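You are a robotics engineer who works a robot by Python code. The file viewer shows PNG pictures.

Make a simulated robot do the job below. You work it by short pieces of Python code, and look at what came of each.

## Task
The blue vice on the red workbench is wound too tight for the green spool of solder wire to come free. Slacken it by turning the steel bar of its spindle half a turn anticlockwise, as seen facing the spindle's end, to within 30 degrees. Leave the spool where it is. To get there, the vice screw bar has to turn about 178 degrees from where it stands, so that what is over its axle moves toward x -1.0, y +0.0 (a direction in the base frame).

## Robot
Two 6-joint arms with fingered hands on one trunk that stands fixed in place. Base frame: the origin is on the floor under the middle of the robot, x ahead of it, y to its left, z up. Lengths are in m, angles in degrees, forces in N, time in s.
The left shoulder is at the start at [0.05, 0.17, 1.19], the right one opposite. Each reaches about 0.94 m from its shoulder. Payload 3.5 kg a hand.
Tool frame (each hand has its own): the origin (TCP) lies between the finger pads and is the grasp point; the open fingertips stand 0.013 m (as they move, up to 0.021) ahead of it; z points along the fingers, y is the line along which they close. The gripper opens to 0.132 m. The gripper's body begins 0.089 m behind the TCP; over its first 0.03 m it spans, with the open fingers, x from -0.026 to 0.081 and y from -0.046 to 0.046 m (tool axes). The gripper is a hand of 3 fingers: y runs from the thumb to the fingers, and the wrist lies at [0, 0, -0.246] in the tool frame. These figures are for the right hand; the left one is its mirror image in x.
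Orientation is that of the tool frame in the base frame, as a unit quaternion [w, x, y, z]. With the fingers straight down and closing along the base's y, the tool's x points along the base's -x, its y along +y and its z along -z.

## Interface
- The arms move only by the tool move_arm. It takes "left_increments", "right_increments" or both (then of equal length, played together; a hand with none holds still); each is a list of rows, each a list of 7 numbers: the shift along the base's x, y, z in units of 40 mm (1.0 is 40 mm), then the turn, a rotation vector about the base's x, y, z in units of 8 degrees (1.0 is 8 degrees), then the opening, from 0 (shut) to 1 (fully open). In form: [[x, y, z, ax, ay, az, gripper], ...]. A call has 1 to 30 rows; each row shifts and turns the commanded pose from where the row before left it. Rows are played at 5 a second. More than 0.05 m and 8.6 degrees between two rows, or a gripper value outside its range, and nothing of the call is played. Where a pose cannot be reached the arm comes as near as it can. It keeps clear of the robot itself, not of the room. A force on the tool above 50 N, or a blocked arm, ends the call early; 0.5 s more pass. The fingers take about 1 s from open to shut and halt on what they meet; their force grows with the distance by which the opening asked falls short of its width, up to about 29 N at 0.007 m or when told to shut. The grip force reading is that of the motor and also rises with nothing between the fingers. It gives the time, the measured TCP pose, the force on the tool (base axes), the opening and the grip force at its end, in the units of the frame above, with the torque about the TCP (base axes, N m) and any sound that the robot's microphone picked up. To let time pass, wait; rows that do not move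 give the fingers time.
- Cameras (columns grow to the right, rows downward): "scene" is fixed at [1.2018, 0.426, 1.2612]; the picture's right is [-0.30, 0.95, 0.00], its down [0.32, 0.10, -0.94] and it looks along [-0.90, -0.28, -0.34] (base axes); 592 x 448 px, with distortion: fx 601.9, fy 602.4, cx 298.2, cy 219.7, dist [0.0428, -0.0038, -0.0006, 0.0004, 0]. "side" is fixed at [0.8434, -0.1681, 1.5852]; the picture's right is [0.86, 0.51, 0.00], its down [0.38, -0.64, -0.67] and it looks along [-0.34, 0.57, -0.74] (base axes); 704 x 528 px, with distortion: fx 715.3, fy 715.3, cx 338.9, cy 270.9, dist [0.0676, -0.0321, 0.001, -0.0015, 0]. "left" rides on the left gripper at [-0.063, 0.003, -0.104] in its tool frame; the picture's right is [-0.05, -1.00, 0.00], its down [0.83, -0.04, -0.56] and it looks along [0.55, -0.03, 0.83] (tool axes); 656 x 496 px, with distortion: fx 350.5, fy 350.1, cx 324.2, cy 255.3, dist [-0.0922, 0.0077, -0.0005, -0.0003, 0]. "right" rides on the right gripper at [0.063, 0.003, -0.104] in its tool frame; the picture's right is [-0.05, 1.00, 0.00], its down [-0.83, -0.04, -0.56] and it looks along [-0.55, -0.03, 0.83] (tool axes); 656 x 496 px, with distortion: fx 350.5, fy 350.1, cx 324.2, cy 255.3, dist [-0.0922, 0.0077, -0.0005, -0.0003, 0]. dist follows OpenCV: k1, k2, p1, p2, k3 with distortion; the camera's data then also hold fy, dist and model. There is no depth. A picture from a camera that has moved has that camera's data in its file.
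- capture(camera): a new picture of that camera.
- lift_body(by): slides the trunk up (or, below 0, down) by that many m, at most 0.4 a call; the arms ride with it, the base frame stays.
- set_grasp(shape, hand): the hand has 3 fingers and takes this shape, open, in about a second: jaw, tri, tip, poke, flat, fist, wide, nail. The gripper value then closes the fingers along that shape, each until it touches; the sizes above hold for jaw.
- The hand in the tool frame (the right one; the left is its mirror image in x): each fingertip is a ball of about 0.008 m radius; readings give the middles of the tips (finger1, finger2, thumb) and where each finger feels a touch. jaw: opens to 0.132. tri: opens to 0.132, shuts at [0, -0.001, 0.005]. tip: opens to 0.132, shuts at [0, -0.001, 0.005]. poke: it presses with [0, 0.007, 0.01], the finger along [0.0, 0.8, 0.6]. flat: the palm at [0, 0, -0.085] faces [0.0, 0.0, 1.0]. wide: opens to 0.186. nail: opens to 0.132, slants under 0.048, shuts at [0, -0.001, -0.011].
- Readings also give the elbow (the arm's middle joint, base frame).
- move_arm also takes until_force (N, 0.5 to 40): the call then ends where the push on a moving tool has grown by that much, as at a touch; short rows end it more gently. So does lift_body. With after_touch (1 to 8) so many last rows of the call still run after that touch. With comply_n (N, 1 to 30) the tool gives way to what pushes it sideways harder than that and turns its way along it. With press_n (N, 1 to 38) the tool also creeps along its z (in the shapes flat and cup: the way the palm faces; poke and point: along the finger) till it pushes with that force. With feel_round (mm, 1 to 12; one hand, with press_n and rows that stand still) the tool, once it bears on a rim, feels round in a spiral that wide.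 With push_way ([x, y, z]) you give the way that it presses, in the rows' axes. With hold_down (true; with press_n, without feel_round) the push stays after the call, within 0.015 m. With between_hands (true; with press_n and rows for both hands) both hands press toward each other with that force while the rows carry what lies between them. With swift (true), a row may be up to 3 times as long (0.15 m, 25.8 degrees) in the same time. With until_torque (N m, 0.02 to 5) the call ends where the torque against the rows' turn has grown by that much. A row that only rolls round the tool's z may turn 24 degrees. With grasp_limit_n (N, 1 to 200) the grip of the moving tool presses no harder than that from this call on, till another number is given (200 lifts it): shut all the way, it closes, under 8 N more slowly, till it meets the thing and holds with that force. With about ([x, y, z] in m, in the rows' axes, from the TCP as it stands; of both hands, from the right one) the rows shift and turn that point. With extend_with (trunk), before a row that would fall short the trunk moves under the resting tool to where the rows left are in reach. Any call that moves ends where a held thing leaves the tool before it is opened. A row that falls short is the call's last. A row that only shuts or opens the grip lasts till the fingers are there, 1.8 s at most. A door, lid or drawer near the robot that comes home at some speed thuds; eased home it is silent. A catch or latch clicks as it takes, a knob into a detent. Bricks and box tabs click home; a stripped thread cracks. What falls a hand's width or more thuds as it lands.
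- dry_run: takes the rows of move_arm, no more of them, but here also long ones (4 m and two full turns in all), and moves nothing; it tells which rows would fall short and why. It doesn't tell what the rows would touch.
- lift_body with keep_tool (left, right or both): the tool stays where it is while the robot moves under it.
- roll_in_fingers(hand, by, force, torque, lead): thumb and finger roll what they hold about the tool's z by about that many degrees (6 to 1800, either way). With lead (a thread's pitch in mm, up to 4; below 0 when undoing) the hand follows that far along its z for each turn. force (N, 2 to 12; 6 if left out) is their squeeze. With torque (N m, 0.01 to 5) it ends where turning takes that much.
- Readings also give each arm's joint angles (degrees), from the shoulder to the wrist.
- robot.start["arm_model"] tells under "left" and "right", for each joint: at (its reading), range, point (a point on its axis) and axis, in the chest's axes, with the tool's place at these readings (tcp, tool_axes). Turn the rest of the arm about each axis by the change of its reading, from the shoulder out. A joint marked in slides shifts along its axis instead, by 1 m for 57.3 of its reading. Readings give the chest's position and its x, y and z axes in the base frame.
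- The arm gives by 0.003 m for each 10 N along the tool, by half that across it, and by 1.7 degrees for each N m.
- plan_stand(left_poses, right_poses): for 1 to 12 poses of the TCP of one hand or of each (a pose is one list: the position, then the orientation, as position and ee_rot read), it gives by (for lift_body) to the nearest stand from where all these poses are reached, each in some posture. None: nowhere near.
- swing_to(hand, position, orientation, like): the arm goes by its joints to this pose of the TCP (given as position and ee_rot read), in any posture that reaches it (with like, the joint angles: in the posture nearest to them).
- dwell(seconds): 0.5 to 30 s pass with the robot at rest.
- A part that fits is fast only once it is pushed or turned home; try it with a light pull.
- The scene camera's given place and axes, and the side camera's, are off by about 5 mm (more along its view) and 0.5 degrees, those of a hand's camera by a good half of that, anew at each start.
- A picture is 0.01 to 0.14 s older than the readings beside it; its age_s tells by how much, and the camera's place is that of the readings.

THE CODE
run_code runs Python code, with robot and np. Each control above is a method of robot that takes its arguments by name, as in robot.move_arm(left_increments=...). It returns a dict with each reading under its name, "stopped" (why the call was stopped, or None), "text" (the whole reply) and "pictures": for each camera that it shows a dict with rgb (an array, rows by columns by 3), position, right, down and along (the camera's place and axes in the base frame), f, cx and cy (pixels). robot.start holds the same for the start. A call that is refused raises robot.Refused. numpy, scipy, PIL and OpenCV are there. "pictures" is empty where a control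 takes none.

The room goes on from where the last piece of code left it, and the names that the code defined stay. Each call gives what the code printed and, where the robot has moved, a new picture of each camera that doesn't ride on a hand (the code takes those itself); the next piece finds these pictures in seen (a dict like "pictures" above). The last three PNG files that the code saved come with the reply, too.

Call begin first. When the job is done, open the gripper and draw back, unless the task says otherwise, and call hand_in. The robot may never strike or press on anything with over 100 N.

Request:
begin()

```text
The code runs in /workdir/runs/start0.
t: 0.0
left_position: [0.4151, 0.4301, 1.0672]
left_ee_rot: [0.0, -0.001, 1.0, 0.0]
left_ft_force: [-0.5, -0.4, -0.2]
left_moment: [-0.02, 0.01, -0.01]
left_grip_width: 0.1319
left_gripper_force: 0.0
left_shape: jaw
left_fingertips: [[-0.0116, 0.074, 0.0049], [0.0118, 0.0739, 0.0048], [0.0, -0.0752, 0.0039]]
left_joint angles: [35.5, 105.1, 0.0, 2.5, 0.0, -105.0, 54.4]
left_elbow: [0.3368, 0.3737, 1.2843]
right_position: [0.5975, 0.0044, 1.0668]
right_ee_rot: [0.0, 0.0, 1.0, 0.0]
right_ft_force: [0.5, -0.6, 0.0]
right_moment: [0.0, 0.03, -0.01]
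right_grip_width: 0.132
right_gripper_force: 0.1
right_shape: jaw
right_fingertips: [[0.012, 0.0739, 0.0049], [-0.0118, 0.0743, 0.0049], [-0.0001, -0.0757, 0.0038]]
right_joint angles: [-17.6, 101.7, 0.0, 9.6, 0.0, -101.7, -72.4]
right_elbow: [0.5036, -0.0253, 1.2882]
trunk travel left (down, up): [-0.675, 0.035]
chest position: [0.0009, 0.001, 1.1935]
chest axes: [[1.0, -0.0002, 0.0], [0.0002, 1.0, -0.0005], [0.0, 0.0005, 1.0]]
at 0 s; pictures: scene, side
```

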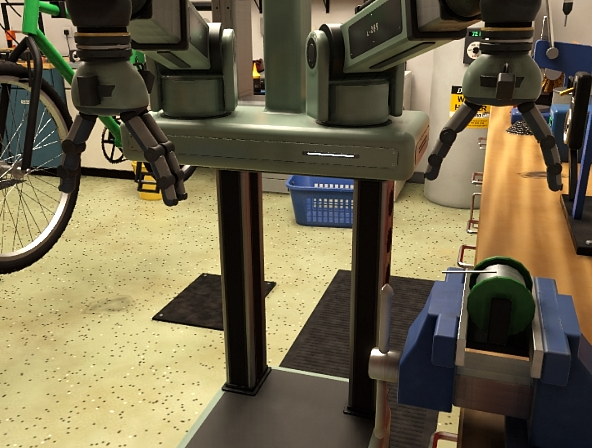

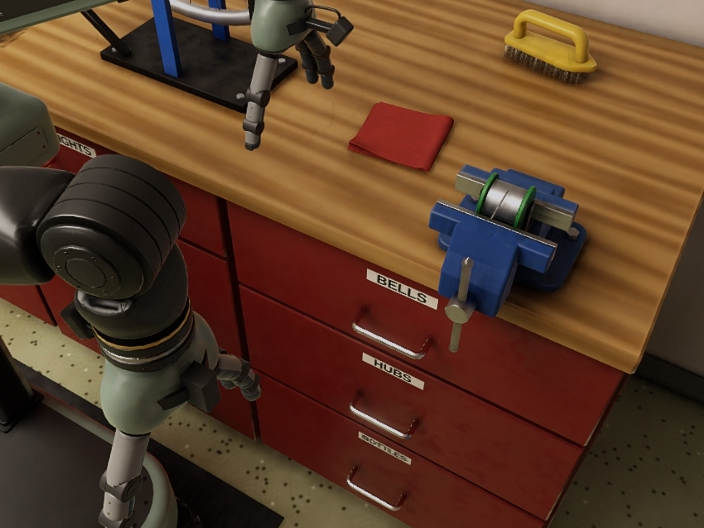

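```python
import cv2, json
from PIL import Image
print(robot.start.keys())
print(robot.start['arm_model'])
P=robot.start['pictures']
for k,v in P.items():
    print(k,{a:b for a,b in v.items() if a!='rgb'})
def crop(rgb,box,s,name):
    x0,y0,x1,y1=box
    im=Image.fromarray(rgb).crop(box).resize(((x1-x0)*s,(y1-y0)*s),Image.BICUBIC); im.save(name)
crop(P['scene']['rgb'],(340,240,592,448),4,'a.png')
crop(P['side']['rgb'],(400,150,620,370),4,'b.png')
l=robot.capture(camera='left'); r=robot.capture(camera='right')
print(l.keys())
Image.fromarray(np.hstack([l['pictures']['left']['rgb'],r['pictures']['right']['rgb']])).save('c.png')
```

```text
dict_keys(['stopped', 'text', 't', 'left_position', 'left_ee_rot', 'left_ft_force', 'left_moment', 'left_grip_width', 'left_gripper_force', 'left_shape', 'left_fingertips', 'left_joint angles', 'left_elbow', 'right_position', 'right_ee_rot', 'right_ft_force', 'right_moment', 'right_grip_width', 'right_gripper_force', 'right_shape', 'right_fingertips', 'right_joint angles', 'right_elbow', 'trunk travel left (down, up)', 'chest position', 'chest axes', 'pictures', 'arm_model'])
{'left': {'at': [35.54, 105.06, 0.0, 2.53, -0.01, -105.05, 54.44], 'range': [[-107.0, 107.0], [38.0, 138.0], [0.0, 0.0], [0.0, 16.0], [-164.0, 164.0], [-115.0, 115.0], [-172.0, 172.0]], 'point': [[0.05, 0.1695, -0.1332], [0.0499, 0.1694, -0.0032], [0.2857, 0.3378, 0.0748], [0.336, 0.3738, 0.0915], [0.336, 0.3738, 0.0915], [0.4146, 0.4299, 0.1175], [0.4146, 0.4299, 0.0525]], 'axis': [[0.0, -0.0005, 1.0], [0.5813, -0.8137, -0.0004], [0.0, 0.0, 0.0], [0.7857, 0.5612, 0.2601], [-0.7857, -0.5612, -0.2601], [0.5813, -0.8137, -0.0005], [-0.0001, -0.0006, 1.0]], 'slides': [False, False, False, True, False, False, False], 'tcp': [0.4146, 0.43, -0.1289], 'tool_axes': [[-1.0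, 0.0002, -0.0001], [0.0002, 1.0, 0.0006], [0.0001, 0.0006, -1.0]]}, 'right': {'at': [-17.55, 101.74, 0.0, 9.59, -0.01, -101.74, -72.44], 'range': [[-107.0, 107.0], [38.0, 138.0], [0.0, 0.0], [0.0, 16.0], [-164.0, 164.0], [-115.0, 115.0], [-172.0, 172.0]], 'point': [[0.05, -0.1705, -0.1334], [0.0499, -0.1706, -0.0034], [0.33, -0.082, 0.0577], [0.5048, -0.0267, 0.0958], [0.5048, -0.0267, 0.0958], [0.5982, 0.0028, 0.1162], [0.5982, 0.0028, 0.0512]], 'axis': [[0.0, 0.0005, -1.0], [0.3016, -0.9534, -0.0005], [0.0, 0.0, 0.0], [0.9335, 0.2952, 0.2036], [0.9335, 0.2952, 0.2036], [0.3016, -0.9534, -0.0004], [0.0001, 0.0004, -1.0]], 'slides': [False, False, False, True, False, False, False], 'tcp': [0.5982, 0.0029, -0.1301], 'tool_axes': [[-1.0, 0.0002, -0.0001], [0.0002, 1.0, 0.0004], [0.0001, 0.0004, -1.0]]}}
scene {'position': array([1.2018, 0.426 , 1.2612]), 'right': array([-0.2965,  0.955 ,  0.    ]), 'down': array([ 0.3229,  0.1003, -0.9411]), 'along': array([-0.8988, -0.2791, -0.3381]), 'f': 601.9, 'cx': 298.2, 'cy': 219.7, 'fy': 602.4, 'dist': array([ 0.0428, -0.0038, -0.0006,  0.0004,  0.    ]), 'model': 'radial', 'age_s': 0.111}
right {'position': array([0.5369, 0.0073, 1.1693]), 'right': array([ 5.240e-02,  9.986e-01, -9.000e-04]), 'down': array([ 0.8307, -0.0431,  0.555 ]), 'along': array([ 0.5542, -0.0298, -0.8318]), 'f': 350.5, 'cx': 324.2, 'cy': 255.3, 'fy': 350.1, 'dist': array([-0.0922,  0.0077, -0.0005, -0.0003,  0.    ]), 'model': 'radial', 'age_s': 0.029}
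left {'position': array([0.477 , 0.434 , 1.1721]), 'right': array([ 0.0518, -0.9987,  0.001 ]), 'down': array([-0.8299, -0.0425,  0.5563]), 'along': array([-0.5555, -0.0296, -0.831 ]), 'f': 350.5, 'cx': 324.2, 'cy': 255.3, 'fy': 350.1, 'dist': array([-0.0922,  0.0077, -0.0005, -0.0003,  0.    ]), 'model': 'radial', 'age_s': 0.026}
side {'position': array([ 0.8434, -0.1681,  1.5852]), 'right': array([0.86  , 0.5103, 0.    ]), 'down': array([ 0.3797, -0.6399, -0.6681]), 'along': array([-0.341 ,  0.5746, -0.744 ]), 'f': 715.3, 'cx': 338.9, 'cy': 270.9, 'fy': 715.3, 'dist': array([ 0.0676, -0.0321,  0.001 , -0.0015,  0.    ]), 'model': 'radial', 'age_s': 0.091}
dict_keys(['stopped', 'text', 'taken', 'pictures'])
at 0 s; pictures: a.png, b.png, c.png
```

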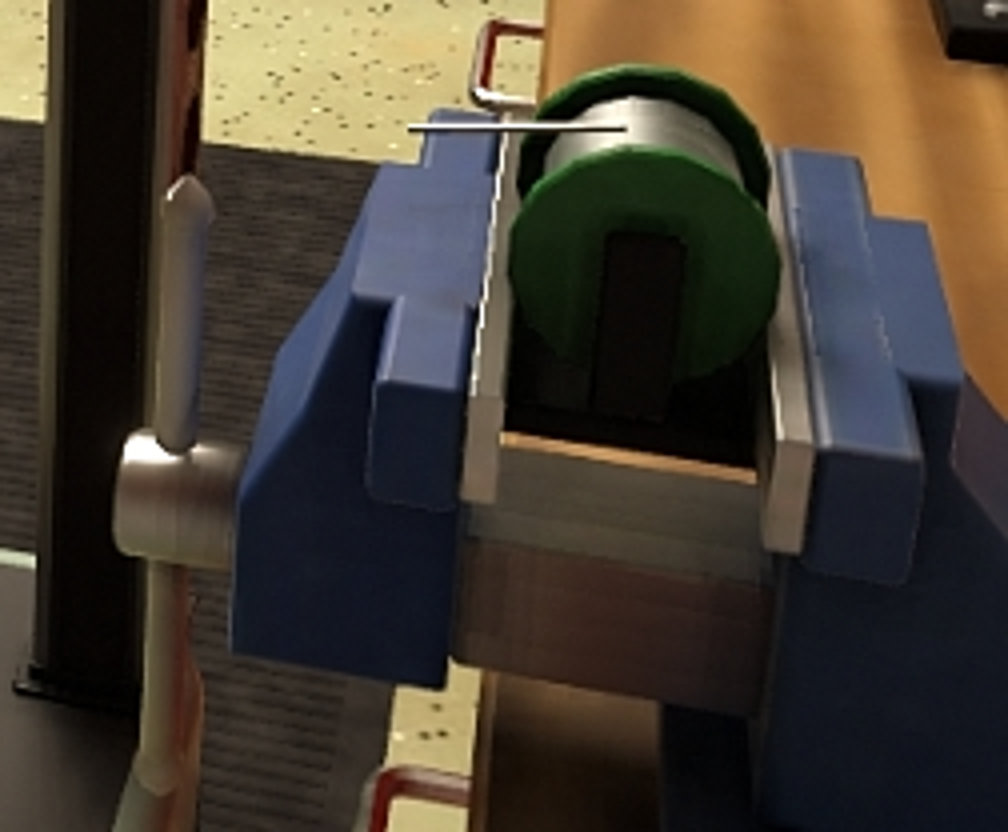

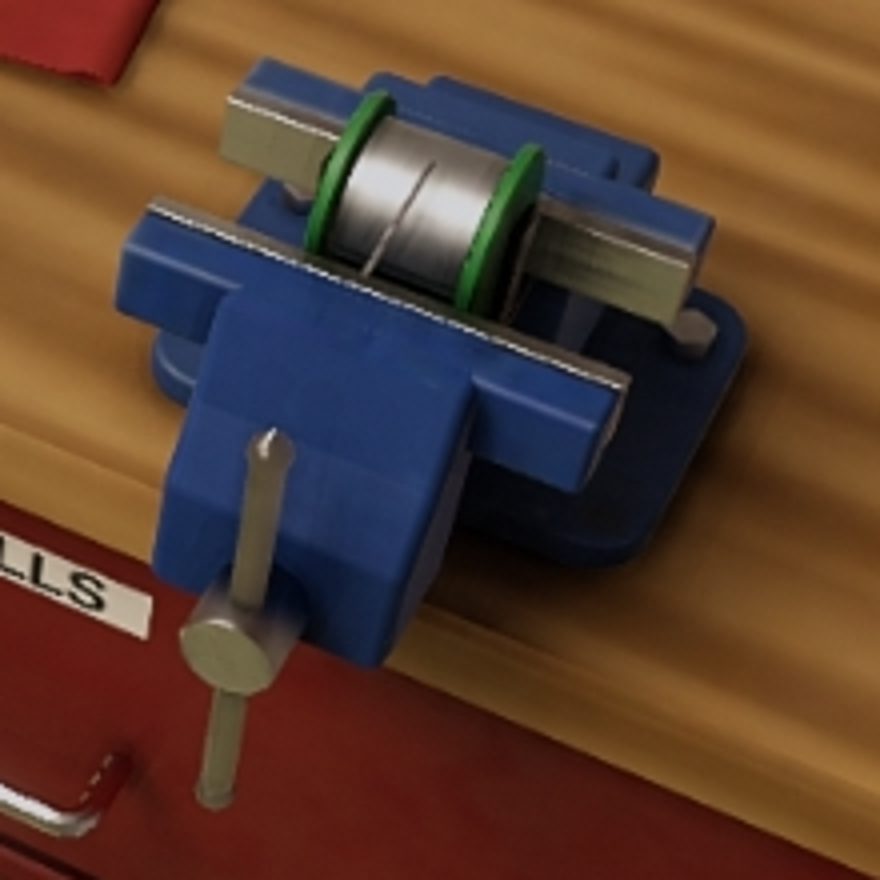

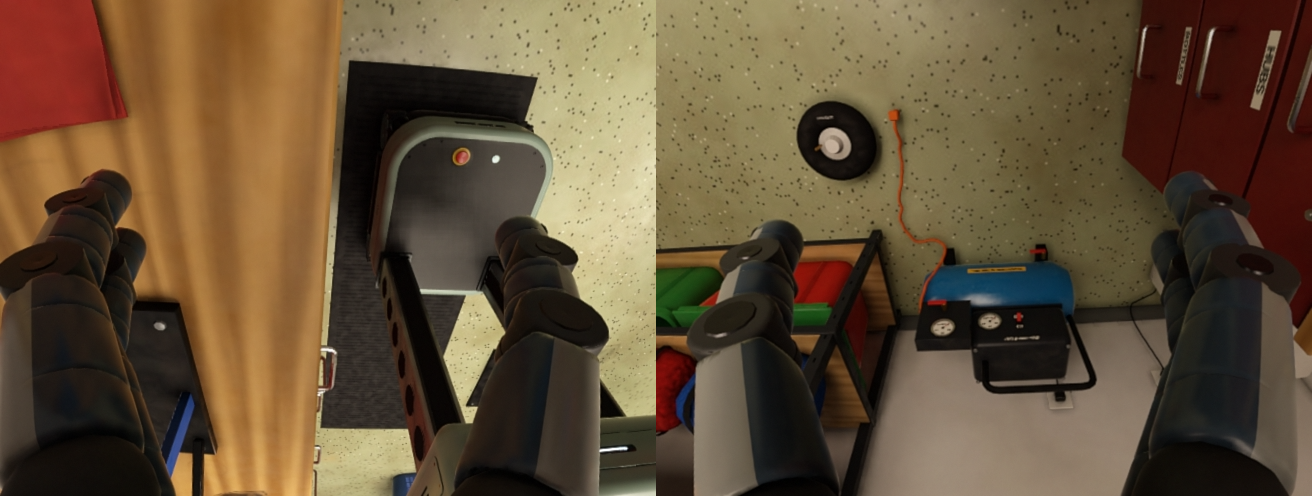

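```python
from scipy.spatial.transform import Rotation as Rot
np.set_printoptions(precision=4,suppress=True)
def Kof(c): return np.array([[c['f'],0,c['cx']],[0,c.get('fy',c['f']),c['cy']],[0,0,1]])
def ray(c,uv):
    p=cv2.undistortPoints(np.array([[uv]],float),Kof(c),np.array(c['dist']))[0,0]
    d=p[0]*np.array(c['right'])+p[1]*np.array(c['down'])+np.array(c['along'])
    return np.array(c['position']),d/np.linalg.norm(d)
def proj(c,X):
    X=np.atleast_2d(X)-c['position']
    Y=np.stack([X@c['right'],X@c['down'],X@c['along']],1)
    return cv2.projectPoints(Y,np.zeros(3),np.zeros(3),Kof(c),np.array(c['dist']))[0][:,0]
def tri(obs):
    A=np.zeros((3,3));b=np.zeros(3);rs=[ray(c,uv) for c,uv in obs]
    for o,d in rs:
        M=np.eye(3)-np.outer(d,d);A+=M;b+=M@o
    X=np.linalg.solve(A,b)
    return X,[np.linalg.norm(np.cross(X-o,d)) for o,d in rs]
sc=lambda u,v:(340+(u+.5)/4-.5,240+(v+.5)/4-.5)
sd=lambda u,v:(400+(u+.5)/4-.5,150+(v+.5)/4-.5)
for n,a,b in [('top',(189,203),(270,450)),('bot',(153,772),(214,790)),('hubend',(120,497),(227,657)),('jaw front near top',(487,398),(625,382)),('jaw rear near top',(792,443),(692,262)),('wire tip',(410,128),(365,275)),('front jaw far',(512,108),(155,202)),('body bottom corner',(232,652),(372,665))]:
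    print(n,*tri([(P['scene'],sc(*a)),(P['side'],sd(*b))]))
```

```text
top [0.6947 0.3558 1.0111] [np.float64(0.0014496582001518943), np.float64(0.0014496582001518818)]
bot [0.6986 0.3557 0.8554] [np.float64(0.002576198569943696), np.float64(0.0025761985699438487)]
hubend [0.6978 0.3444 0.9329] [np.float64(0.002919719506936089), np.float64(0.0029197195069363474)]
jaw front near top [0.7688 0.426  1.0145] [np.float64(0.001308453450747059), np.float64(0.0013084534507469612)]
jaw rear near top [0.7689 0.4811 1.015 ] [np.float64(0.0011865224873629932), np.float64(0.001186522487362886)]
wire tip [0.6975 0.4041 1.0382] [np.float64(0.0015793483313854219), np.float64(0.001579348331385453)]
front jaw far [0.6268 0.4249 1.0157] [np.float64(0.0017470586707386516), np.float64(0.0017470586707384527)]
body bottom corner [0.7317 0.3763 0.9185] [np.float64(0.0016702913830327895), np.float64(0.0016702913830327617)]
at 0 s; pictures: none, as the robot has not moved
```

```python
def q_of(R):
    q=Rot.from_matrix(R).as_quat(); return [q[3],q[0],q[1],q[2]]
def R_of(q): return Rot.from_quat([q[1],q[2],q[3],q[0]]).as_matrix()
C=np.array([0.697,0.356,0.933])
def Rturn(a): return Rot.from_rotvec(np.radians(a)*np.array([0,-1,0])).as_matrix()
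RA=np.array([[0,-1,0],[0,0,1],[-1,0,0]],float) # cols: x=-z, y=-x, z=+y
RB=np.array([[0,1,0],[0,0,1],[1,0,0]],float)
print(np.linalg.det(RA),np.linalg.det(RB))
for nm,R0 in [('A',RA),('B',RB)]:
    poses=[list(C+Rturn(a)@np.array([0,0,0.058]))+q_of(Rturn(a)@R0) for a in range(0,181,30)]
    poses.append(list(C+np.array([0,-0.1,0.058]))+q_of(R0))
    for h in ['left','right']:
        try:
            r=robot.plan_stand(**{h+'_poses':[[float(x) for x in p] for p in poses]}); print(nm,h,r['text'])
        except robot.Refused as e: print(nm,h,'refused',e)
AM=robot.start['arm_model']
def fk(h,q,chest):
    m=AM[h]; T=np.eye(4)
    for i in range(7):
        ax=np.array(m['axis'][i]); p=np.array(m['point'][i]); d=q[i]-m['at'][i]
        if np.linalg.norm(ax)<.5: continue
        Ti=np.eye(4)
        if m['slides'][i]: Ti[:3,3]=ax*d/57.3
        else:
            Ri=Rot.from_rotvec(ax/np.linalg.norm(ax)*np.radians(d)).as_matrix(); Ti[:3,:3]=Ri; Ti[:3,3]=p-Ri@p
        T=T@Ti
    return T[:3,:3]@np.array(m['tcp'])+T[:3,3]+chest, T[:3,:3]@np.array(m['tool_axes']).T
from scipy.optimize import least_squares
def ik(h,p,R,chest,q0):
    idx=[0,1,3,4,5,6]
    def f(x):
        q=np.zeros(7);q[idx]=x; pp,RR=fk(h,q,chest)
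        return np.r_[(pp-p)*10,Rot.from_matrix(RR@R.T).as_rotvec()]
    s=least_squares(f,np.array(q0)[idx]); q=np.zeros(7);q[idx]=s.x
    return q,s.cost
for cz in [1.1935,1.10,1.0]:
  for nm,R0 in [('A',RA),('B',RB)]:
    for q0 in ([0,80,0,12,90,-95,0],[0,80,0,12,-90,-95,0]):
        q=q0;out=[]
        for a in range(0,181,30):
            q,c=ik('left',C+Rturn(a)@np.array([0,0,0.058]),Rturn(a)@R0,np.array([0,0,cz]),q)
            if a%90==0: out.append(np.round(q,1))
        print(cz,nm,*out)
```

```text
1.0 1.0
A left by: None
A right by: None
B left by: None
B right by: None
1.1935 A [  -5.3   73.     0.    14.9   91.6 -264.9   17.1] [  -5.8   66.5    0.    12.9   92.4 -264.7  113.6] [  -5.3   64.1    0.    17.3   92.3 -265.2  206. ]
1.1935 A [  -5.3   73.     0.    14.9  -88.4  -95.1 -162.9] [ -5.8  66.5   0.   12.9 -87.7 -95.3 -66.4] [ -5.3  64.1   0.   17.3 -87.7 -94.8  26. ]
1.1935 B [ -5.3  73.    0.   14.9 271.6 -95.1  17.1] [ -5.8  66.5   0.   12.9 272.3 -95.3 113.6] [ -5.3  64.1   0.   17.3 272.3 -94.8 206. ]
1.1935 B [ -5.3  73.    0.   14.9 -88.4 -95.1  17.1] [ -5.8  66.5   0.   12.9 -87.7 -95.3 113.6] [ -5.3  64.1   0.   17.3 -87.7 -94.8 206. ]
1.1 A [  -5.3   80.8    0.    13.7   90.9 -264.8    9.3] [  -5.8   74.5    0.    11.1   91.6 -264.4  105.5] [  -5.3   71.2    0.    15.3   91.7 -265.   198.9]
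1.1 A [  -5.3   80.8    0.    13.7  -89.1  -95.2 -170.7] [ -5.8  74.5   0.   11.1 -88.4 -95.6 -74.5] [ -5.3  71.2   0.   15.3 -88.3 -95.   18.9]
1.1 B [ -5.3  80.8   0.   13.7 270.9 -95.2   9.3] [ -5.8  74.5   0.   11.1 271.6 -95.6 105.5] [ -5.3  71.2   0.   15.3 271.7 -95.  198.9]
1.1 B [ -5.3  80.8   0.   13.7 -89.1 -95.2   9.3] [ -5.8  74.5   0.   11.1 -88.4 -95.6 105.5] [ -5.3  71.2   0.   15.3 -88.3 -95.  198.9]
1.0 A [  -5.3   89.5    0.    13.2   90.1 -264.7    0.5] [  -5.8   83.8    0.    10.1   90.7 -264.2   96.2] [  -5.3   79.4    0.    13.8   91.  -264.8  190.7]
1.0 A [  -5.3   89.5    0.    13.2  -89.9  -95.3 -179.5] [ -5.8  83.9   0.   10.1 -89.4 -95.8 -83.8] [ -5.3  79.4   0.   13.8 -89.  -95.2  10.6]
1.0 B [ -5.3  89.5   0.   13.2 270.1 -95.3   0.5] [ -5.8  83.9   0.   10.1 270.6 -95.8  96.2] [ -5.3  79.4   0.   13.8 271.  -95.2 190.6]
1.0 B [ -5.3  89.5   0.   13.2 -89.9 -95.3   0.5] [ -5.8  83.9   0.   10.1 -89.4 -95.8  96.2] [ -5.3  79.4   0.   13.8 -89.  -95.2 190.6]
at 0 s; pictures: scene, side
```

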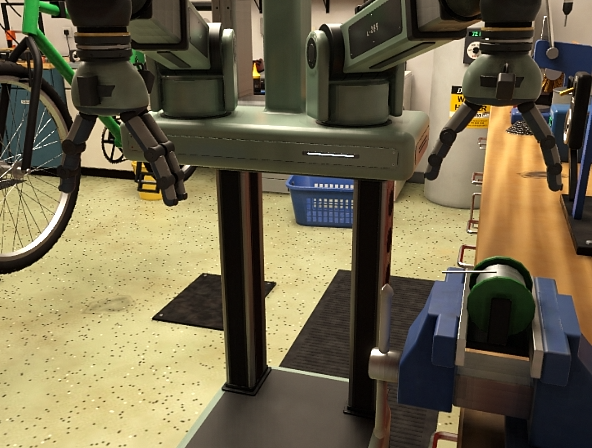

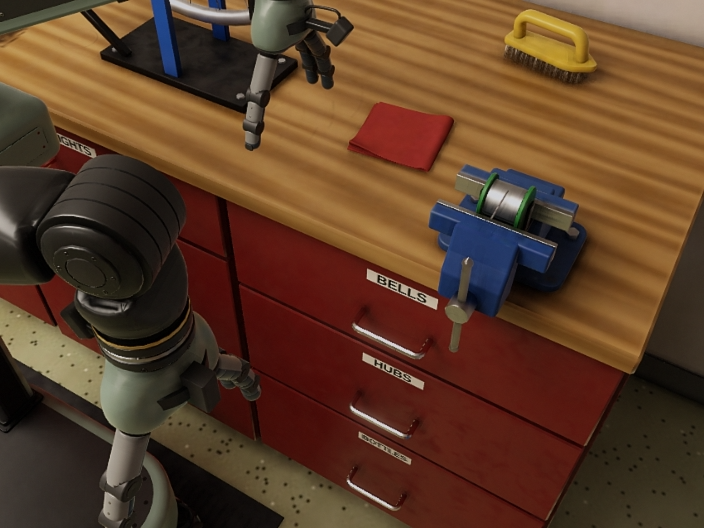

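```python
def fl(x): return [float(v) for v in x]
for nm,R0 in [('A',RA),('B',RB)]:
  for a in [0,45,90,135,180]:
    p=fl(list(C+Rturn(a)@np.array([0,0,0.058]))+q_of(Rturn(a)@R0))
    print(nm,a,[robot.plan_stand(**{h+'_poses':[p]})['text'] for h in ['left','right']])
```

```text
A 0 ['by: -0.2', 'by: None']
A 45 ['by: -0.2', 'by: None']
A 90 ['by: -0.2', 'by: -0.2']
A 135 ['by: -0.3', 'by: None']
A 180 ['by: -0.3', 'by: None']
B 0 ['by: -0.2', 'by: None']
B 45 ['by: -0.2', 'by: None']
B 90 ['by: -0.2', 'by: -0.2']
B 135 ['by: -0.3', 'by: None']
B 180 ['by: -0.3', 'by: None']
at 0 s; pictures: scene, side
```

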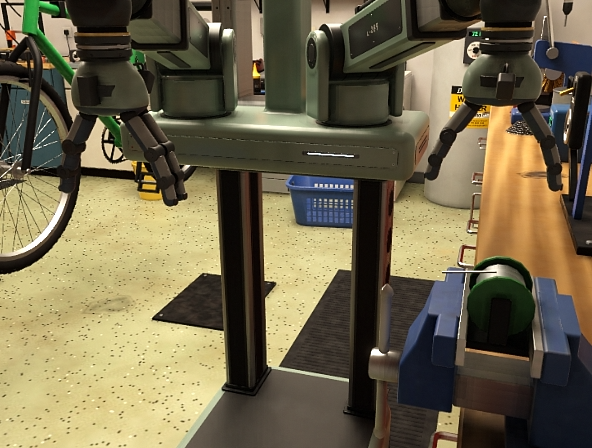

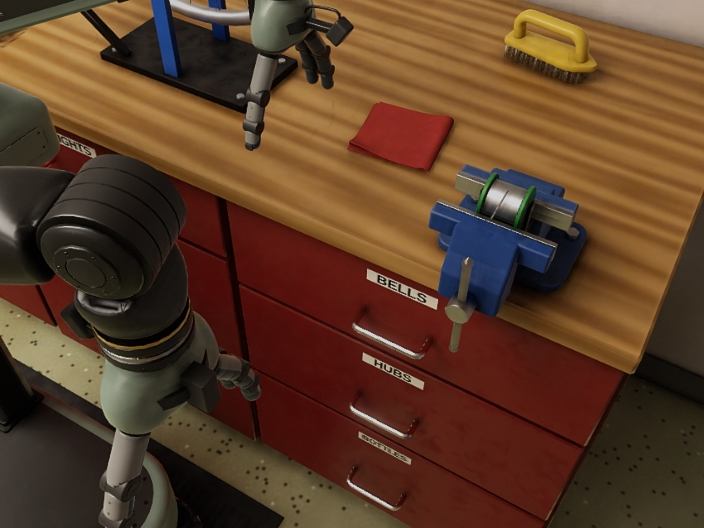

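```python
S=dict(robot.start)
def upd(r):
    global S
    S.update({k:v for k,v in r.items() if k!='pictures'}); return r
def show(r,h='left'):
    print('t',r['t'],'stopped',r['stopped'])
    for k in ['position','ee_rot','ft_force','moment','grip_width','gripper_force','joint angles']:
        print('  ',k,r[h+'_'+k])
    for k in r:
        if 'sound' in k or 'touch' in k or 'heard' in k: print('  ',k,r[k])
def rows_to(h,p,R,g,step=0.03,ang=6):
    p0=np.array(S[h+'_position']);R0=R_of(S[h+'_ee_rot'])
    d=np.array(p)-p0; w=np.zeros(3) if R is None else np.degrees(Rot.from_matrix(R@R0.T).as_rotvec())
    n=int(max(1,np.ceil(np.linalg.norm(d)/step),np.ceil(np.linalg.norm(w)/ang)))
    return [fl(list(d/n/0.04)+list(w/n/8)+[g])]*n
def go(h,p,R,g,step=0.03,ang=6,dry=False,**kw):
    rows=rows_to(h,p,R,g,step,ang)
    if dry:
        print(robot.dry_run(**{h+'_increments':rows})['text']);return
    for i in range(0,len(rows),30):
        r=upd(robot.move_arm(**{h+'_increments':rows[i:i+30]},**kw))
        if r['stopped']: break
    return r
go('right',[0.50,-0.30,1.10],None,1,dry=True)
r=go('right',[0.50,-0.30,1.10],None,1);show(r,'right')
go('left',[0.56,0.17,1.09],None,1,dry=True)
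r=go('left',[0.56,0.17,1.09],None,1);show(r)
print(r['text'])
```

```text
every row is in reach
right fingertips at the last pose, as now bent (base frame): [[0.488, -0.227, 1.093], [0.512, -0.227, 1.093], [0.5, -0.376, 1.094]]
t 3.6 stopped None
   position [0.5004, -0.3033, 1.0999]
   ee_rot [0.0, 0.0, 1.0, 0.0]
   ft_force [-0.3, 0.2, -0.3]
   moment [-0.01, 0.02, -0.02]
   grip_width 0.132
   gripper_force 0.0
   joint angles [16.6, 108.0, 0.0, 4.2, 0.0, -107.9, -106.6]
every row is in reach
left fingertips at the last pose, as now bent (base frame): [[0.573, 0.244, 1.081], [0.549, 0.244, 1.081], [0.561, 0.095, 1.082]]
t 7.1 stopped None
   position [0.5594, 0.1713, 1.087]
   ee_rot [0.0, -0.001, 1.0, 0.0]
   ft_force [-0.4, 0.5, 0.2]
   moment [-0.02, 0.01, 0.0]
   grip_width 0.1319
   gripper_force 0.0
   joint angles [0.1, 105.3, 0.0, 6.2, 0.0, -105.3, 89.9]
t: 7.1
left_position: [0.5594, 0.1713, 1.087]
left_ee_rot: [0.0, -0.001, 1.0, 0.0]
left_ft_force: [-0.4, 0.5, 0.2]
left_moment: [-0.02, 0.01, 0.0]
left_grip_width: 0.1319
left_gripper_force: 0.0
left_shape: jaw
left_fingertips: [[-0.0116, 0.074, 0.0049], [0.0118, 0.0739, 0.0048], [0.0, -0.0752, 0.0039]]
left_joint angles: [0.1, 105.3, 0.0, 6.2, 0.0, -105.3, 89.9]
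left_elbow: [0.4629, 0.1724, 1.3039]
right_position: [0.5006, -0.3036, 1.0996]
right_ee_rot: [0.0, 0.0, 1.0, 0.0]
right_ft_force: [1.1, -0.5, -0.5]
right_moment: [-0.01, 0.0, 0.0]
right_grip_width: 0.132
right_gripper_force: 0.1
right_shape: jaw
right_fingertips: [[0.012, 0.0739, 0.0049], [-0.0118, 0.0743, 0.0049], [-0.0001, -0.0757, 0.0038]]
right_joint angles: [16.6, 107.9, 0.0, 4.2, 0.0, -107.9, -106.5]
right_elbow: [0.4102, -0.276, 1.3116]
left joints allow a turn about the tool's z of: [260.0, -80.0]
trunk travel left (down, up): [-0.675, 0.035]
chest position: [-0.0001, -0.0008, 1.1936]
chest axes: [[1.0, 0.0, -0.0001], [0.0, 1.0, 0.0001], [0.0001, -0.0001, 1.0]]
at 7 s; pictures: scene, side
```

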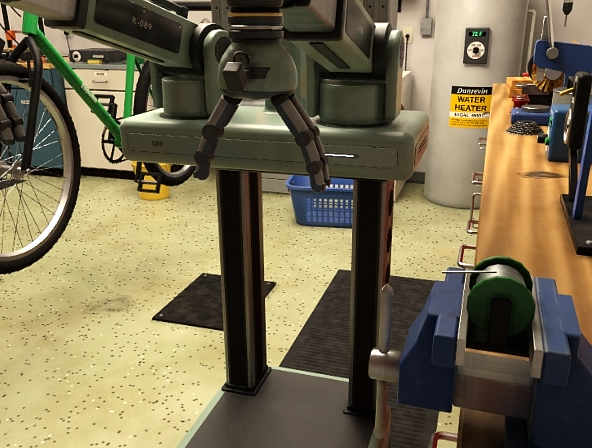

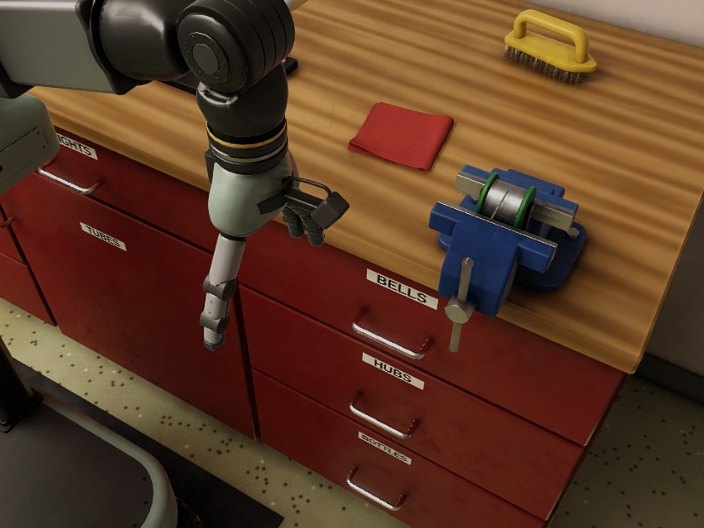

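```python
print('plate corner',tri([(seen['scene'],(415,125)),(seen['side'],(45,110))]))
print('bench edge',tri([(seen['side'],(300,245)),(seen['scene'],(474,290))]))
r=upd(robot.lift_body(by=-0.22));show(r);print(r['chest position'])
Rv=Rturn(-90)@RB   # camera on the robot's side
print(Rv)
go('left',[0.64,0.27,0.933],Rv,1,dry=True)
print(ik('left',np.array([0.64,0.27,0.933]),Rv,np.array(r['chest position']),[-5,90,0,12,-89,-95,-90]))
go('left',[0.64,0.27,0.933],RB,1,dry=True)
go('left',[0.64,0.27,0.933],Rturn(90)@RB,1,dry=True)
```

```text
plate corner (array([0.1361, 0.303 , 1.0507]), [np.float64(0.010628949175016878), np.float64(0.01062894917501688)])
bench edge (array([0.4328, 0.4194, 0.8784]), [np.float64(0.023226194913632786), np.float64(0.02322619491363265)])
t 10.4 stopped None
   position [0.5597, 0.1687, 0.8669]
   ee_rot [0.0, -0.001, 1.0, 0.0]
   ft_force [-0.1, 0.6, -0.1]
   moment [0.01, 0.0, -0.01]
   grip_width 0.1319
   gripper_force 0.1
   joint angles [0.0, 105.3, 0.0, 6.2, 0.0, -105.3, 90.0]
[0.0003, 0.0005, 0.973]
[[ 1.  0.  0.]
 [ 0.  0.  1.]
 [ 0. -1.  0.]]
left hand would fall short: row 9, 10, 11, 12, 13, 14, 15, 16, 17, 18, 19, 20, 21, 22, 23, 24, 26, 28, 29, 30 (row 9: joint 3 at its end (1 is at the shoulder); short by 0.003 m and 5.0 degrees; another posture of the arm reaches the last pose; with extend_with the robot looks for a place from which the rows are in reach)
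left fingertips at the last pose, as now bent (base frame): [[0.629, 0.277, 0.858], [0.653, 0.277, 0.858], [0.641, 0.276, 1.007]]
(array([ -13.9487,   86.5481,    0.    ,   10.8194,  -89.1221, -103.9161,
        -86.4412]), np.float64(6.143160958669731e-16))
left hand would fall short: row 5, 6, 7, 8, 9, 10, 11, 12, 13, 14, 15, 17 (row 5: joint 5 at its end (1 is at the shoulder); short by 0.007 m and 6.0 degrees; another posture of the arm reaches the last pose; with extend_with the robot looks for a place from which the rows are in reach)
left fingertips at the last pose, as now bent (base frame): [[0.714, 0.276, 0.919], [0.714, 0.276, 0.943], [0.565, 0.275, 0.931]]
every row is in reach
left fingertips at the last pose, as now bent (base frame): [[0.652, 0.276, 1.006], [0.628, 0.276, 1.006], [0.64, 0.275, 0.857]]
at 10 s; pictures: scene, side
```

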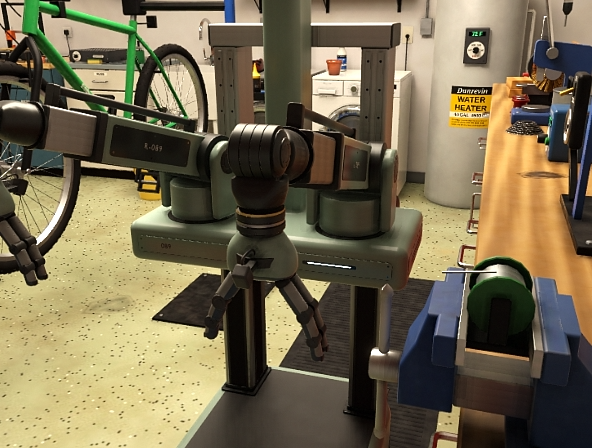

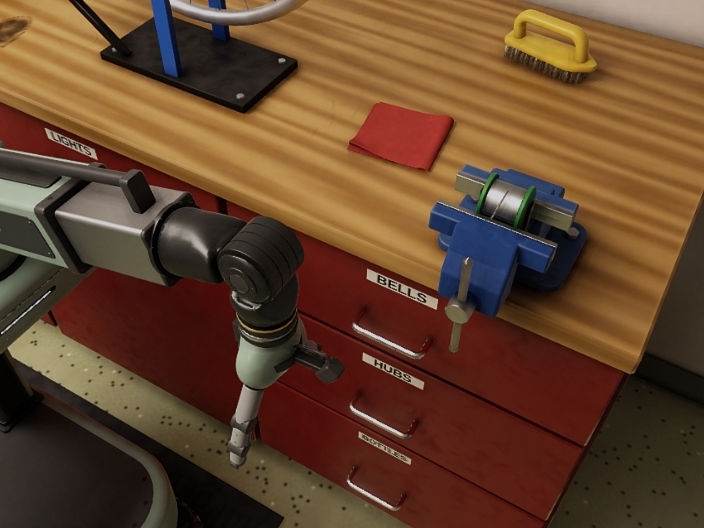

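```python
r=go('left',[0.64,0.26,0.933],Rturn(90)@RB,1);show(r)
r=go('left',[0.65,0.265,0.933],RB,1,ang=8);show(r)
r=go('left',[0.66,0.27,0.933],Rv,1,ang=8);show(r)
V1=robot.capture(camera='left')['pictures']['left']
def overlay(c,pts,name,s=2):
    im=cv2.resize(c['rgb'],None,fx=s,fy=s,interpolation=cv2.INTER_CUBIC).copy()
    for u,v in proj(c,np.array(pts)):
        cv2.circle(im,(int(round((u+.5)*s-.5)),int(round((v+.5)*s-.5))),3,(255,0,255),-1)
    Image.fromarray(im).save(name)
pts=[[0.6947,0.3558,1.0111],[0.6986,0.3557,0.8554],[0.6978,0.3444,0.9329]]
overlay(V1,pts,'a.png')
```

```text
t 14.1 stopped None
   position [0.6399, 0.2619, 0.9327]
   ee_rot [-0.002, 0.0, 0.708, 0.706]
   ft_force [-1.4, 0.2, -0.2]
   moment [0.01, -0.05, 0.01]
   grip_width 0.1319
   gripper_force 0.1
   joint angles [-14.6, 86.1, 0.0, 10.9, -89.0, -104.8, 93.8]
t 17.0 stopped None
   position [0.6495, 0.264, 0.9312]
   ee_rot [-0.498, 0.501, 0.5, 0.5]
   ft_force [0.3, 0.2, 0.2]
   moment [0.0, -0.03, 0.02]
   grip_width 0.1319
   gripper_force 0.0
   joint angles [-14.2, 86.2, 0.0, 11.4, -88.8, -104.0, 4.0]
t 20.0 stopped None
   position [0.6615, 0.2717, 0.9348]
   ee_rot [0.709, -0.706, 0.001, 0.0]
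   ft_force [-0.7, 0.2, -0.3]
   moment [0.01, -0.01, -0.05]
   grip_width 0.1319
   gripper_force 0.1
   joint angles [-13.3, 86.3, 0.0, 12.0, -89.4, -103.3, -86.3]
at 20 s; pictures: scene, side, a.png
```

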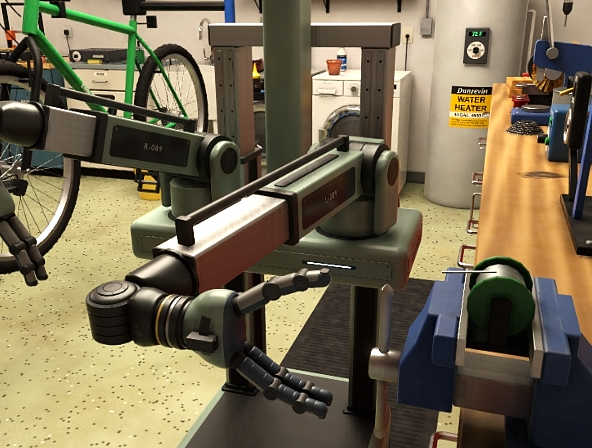

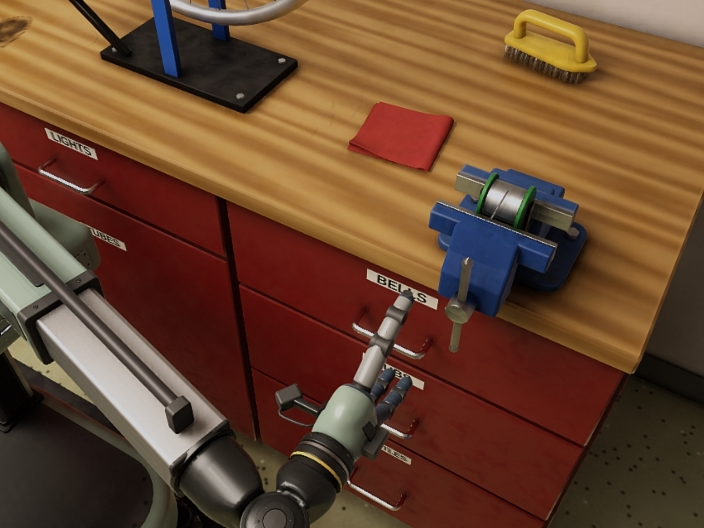

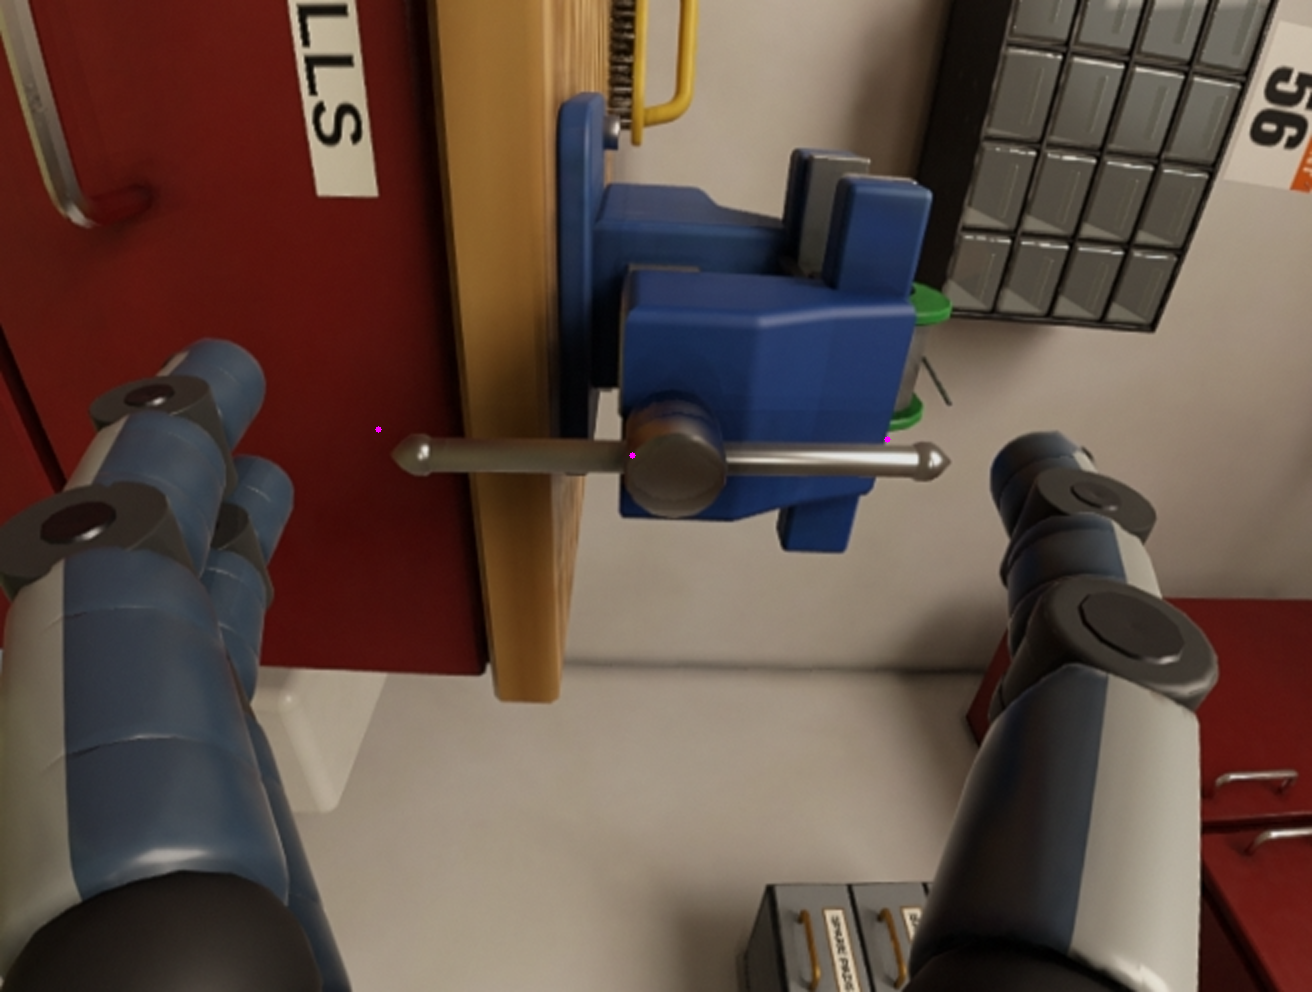

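```python
views=[]
def snap():
    r=upd(robot.dwell(seconds=0.6))
    c=robot.capture(camera='left')['pictures']['left']
    d=dict(hand=c,side=robot.capture(camera='side')['pictures']['side'],scene=robot.capture(camera='scene')['pictures']['scene'],p=np.array(r['left_position']),R=R_of(r['left_ee_rot']),tips=np.array(r['left_fingertips']))
    views.append(d); print(len(views)-1,d['p'],r['left_joint angles'],c['position']); return d
snap()
r=go('left',[0.69,0.27,0.975],Rturn(-160)@RB,1,ang=8);print(r['stopped']);snap()
r=go('left',[0.69,0.27,0.91],RB,1,ang=8);print(r['stopped']);snap()
r=go('left',[0.715,0.275,0.94],Rturn(90)@RB,1,ang=8);print(r['stopped']);snap()
for i,n in [(1,'a.png'),(2,'b.png'),(3,'c.png')]: overlay(views[i]['hand'],pts,n)
```

```text
0 [0.6616 0.2714 0.9351] [-13.4, 86.4, 0.0, 12.0, -89.2, -103.3, -86.4] [0.599  0.1668 0.9319]
None
1 [0.6895 0.2689 0.9734] [-12.9, 90.0, 0.0, 13.5, -90.0, -103.0, -160.1] [0.6653 0.164  1.0322]
None
2 [0.689  0.2715 0.9103] [-12.8, 84.5, 0.0, 13.8, -88.6, -103.2, 5.8] [0.6941 0.1667 0.8488]
None
3 [0.7154 0.2738 0.9414] [-12.0, 87.2, 0.0, 15.0, -89.4, -102.3, 92.9] [0.7797 0.1717 0.9452]
at 33 s; pictures: scene, side, a.png, b.png, c.png
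```

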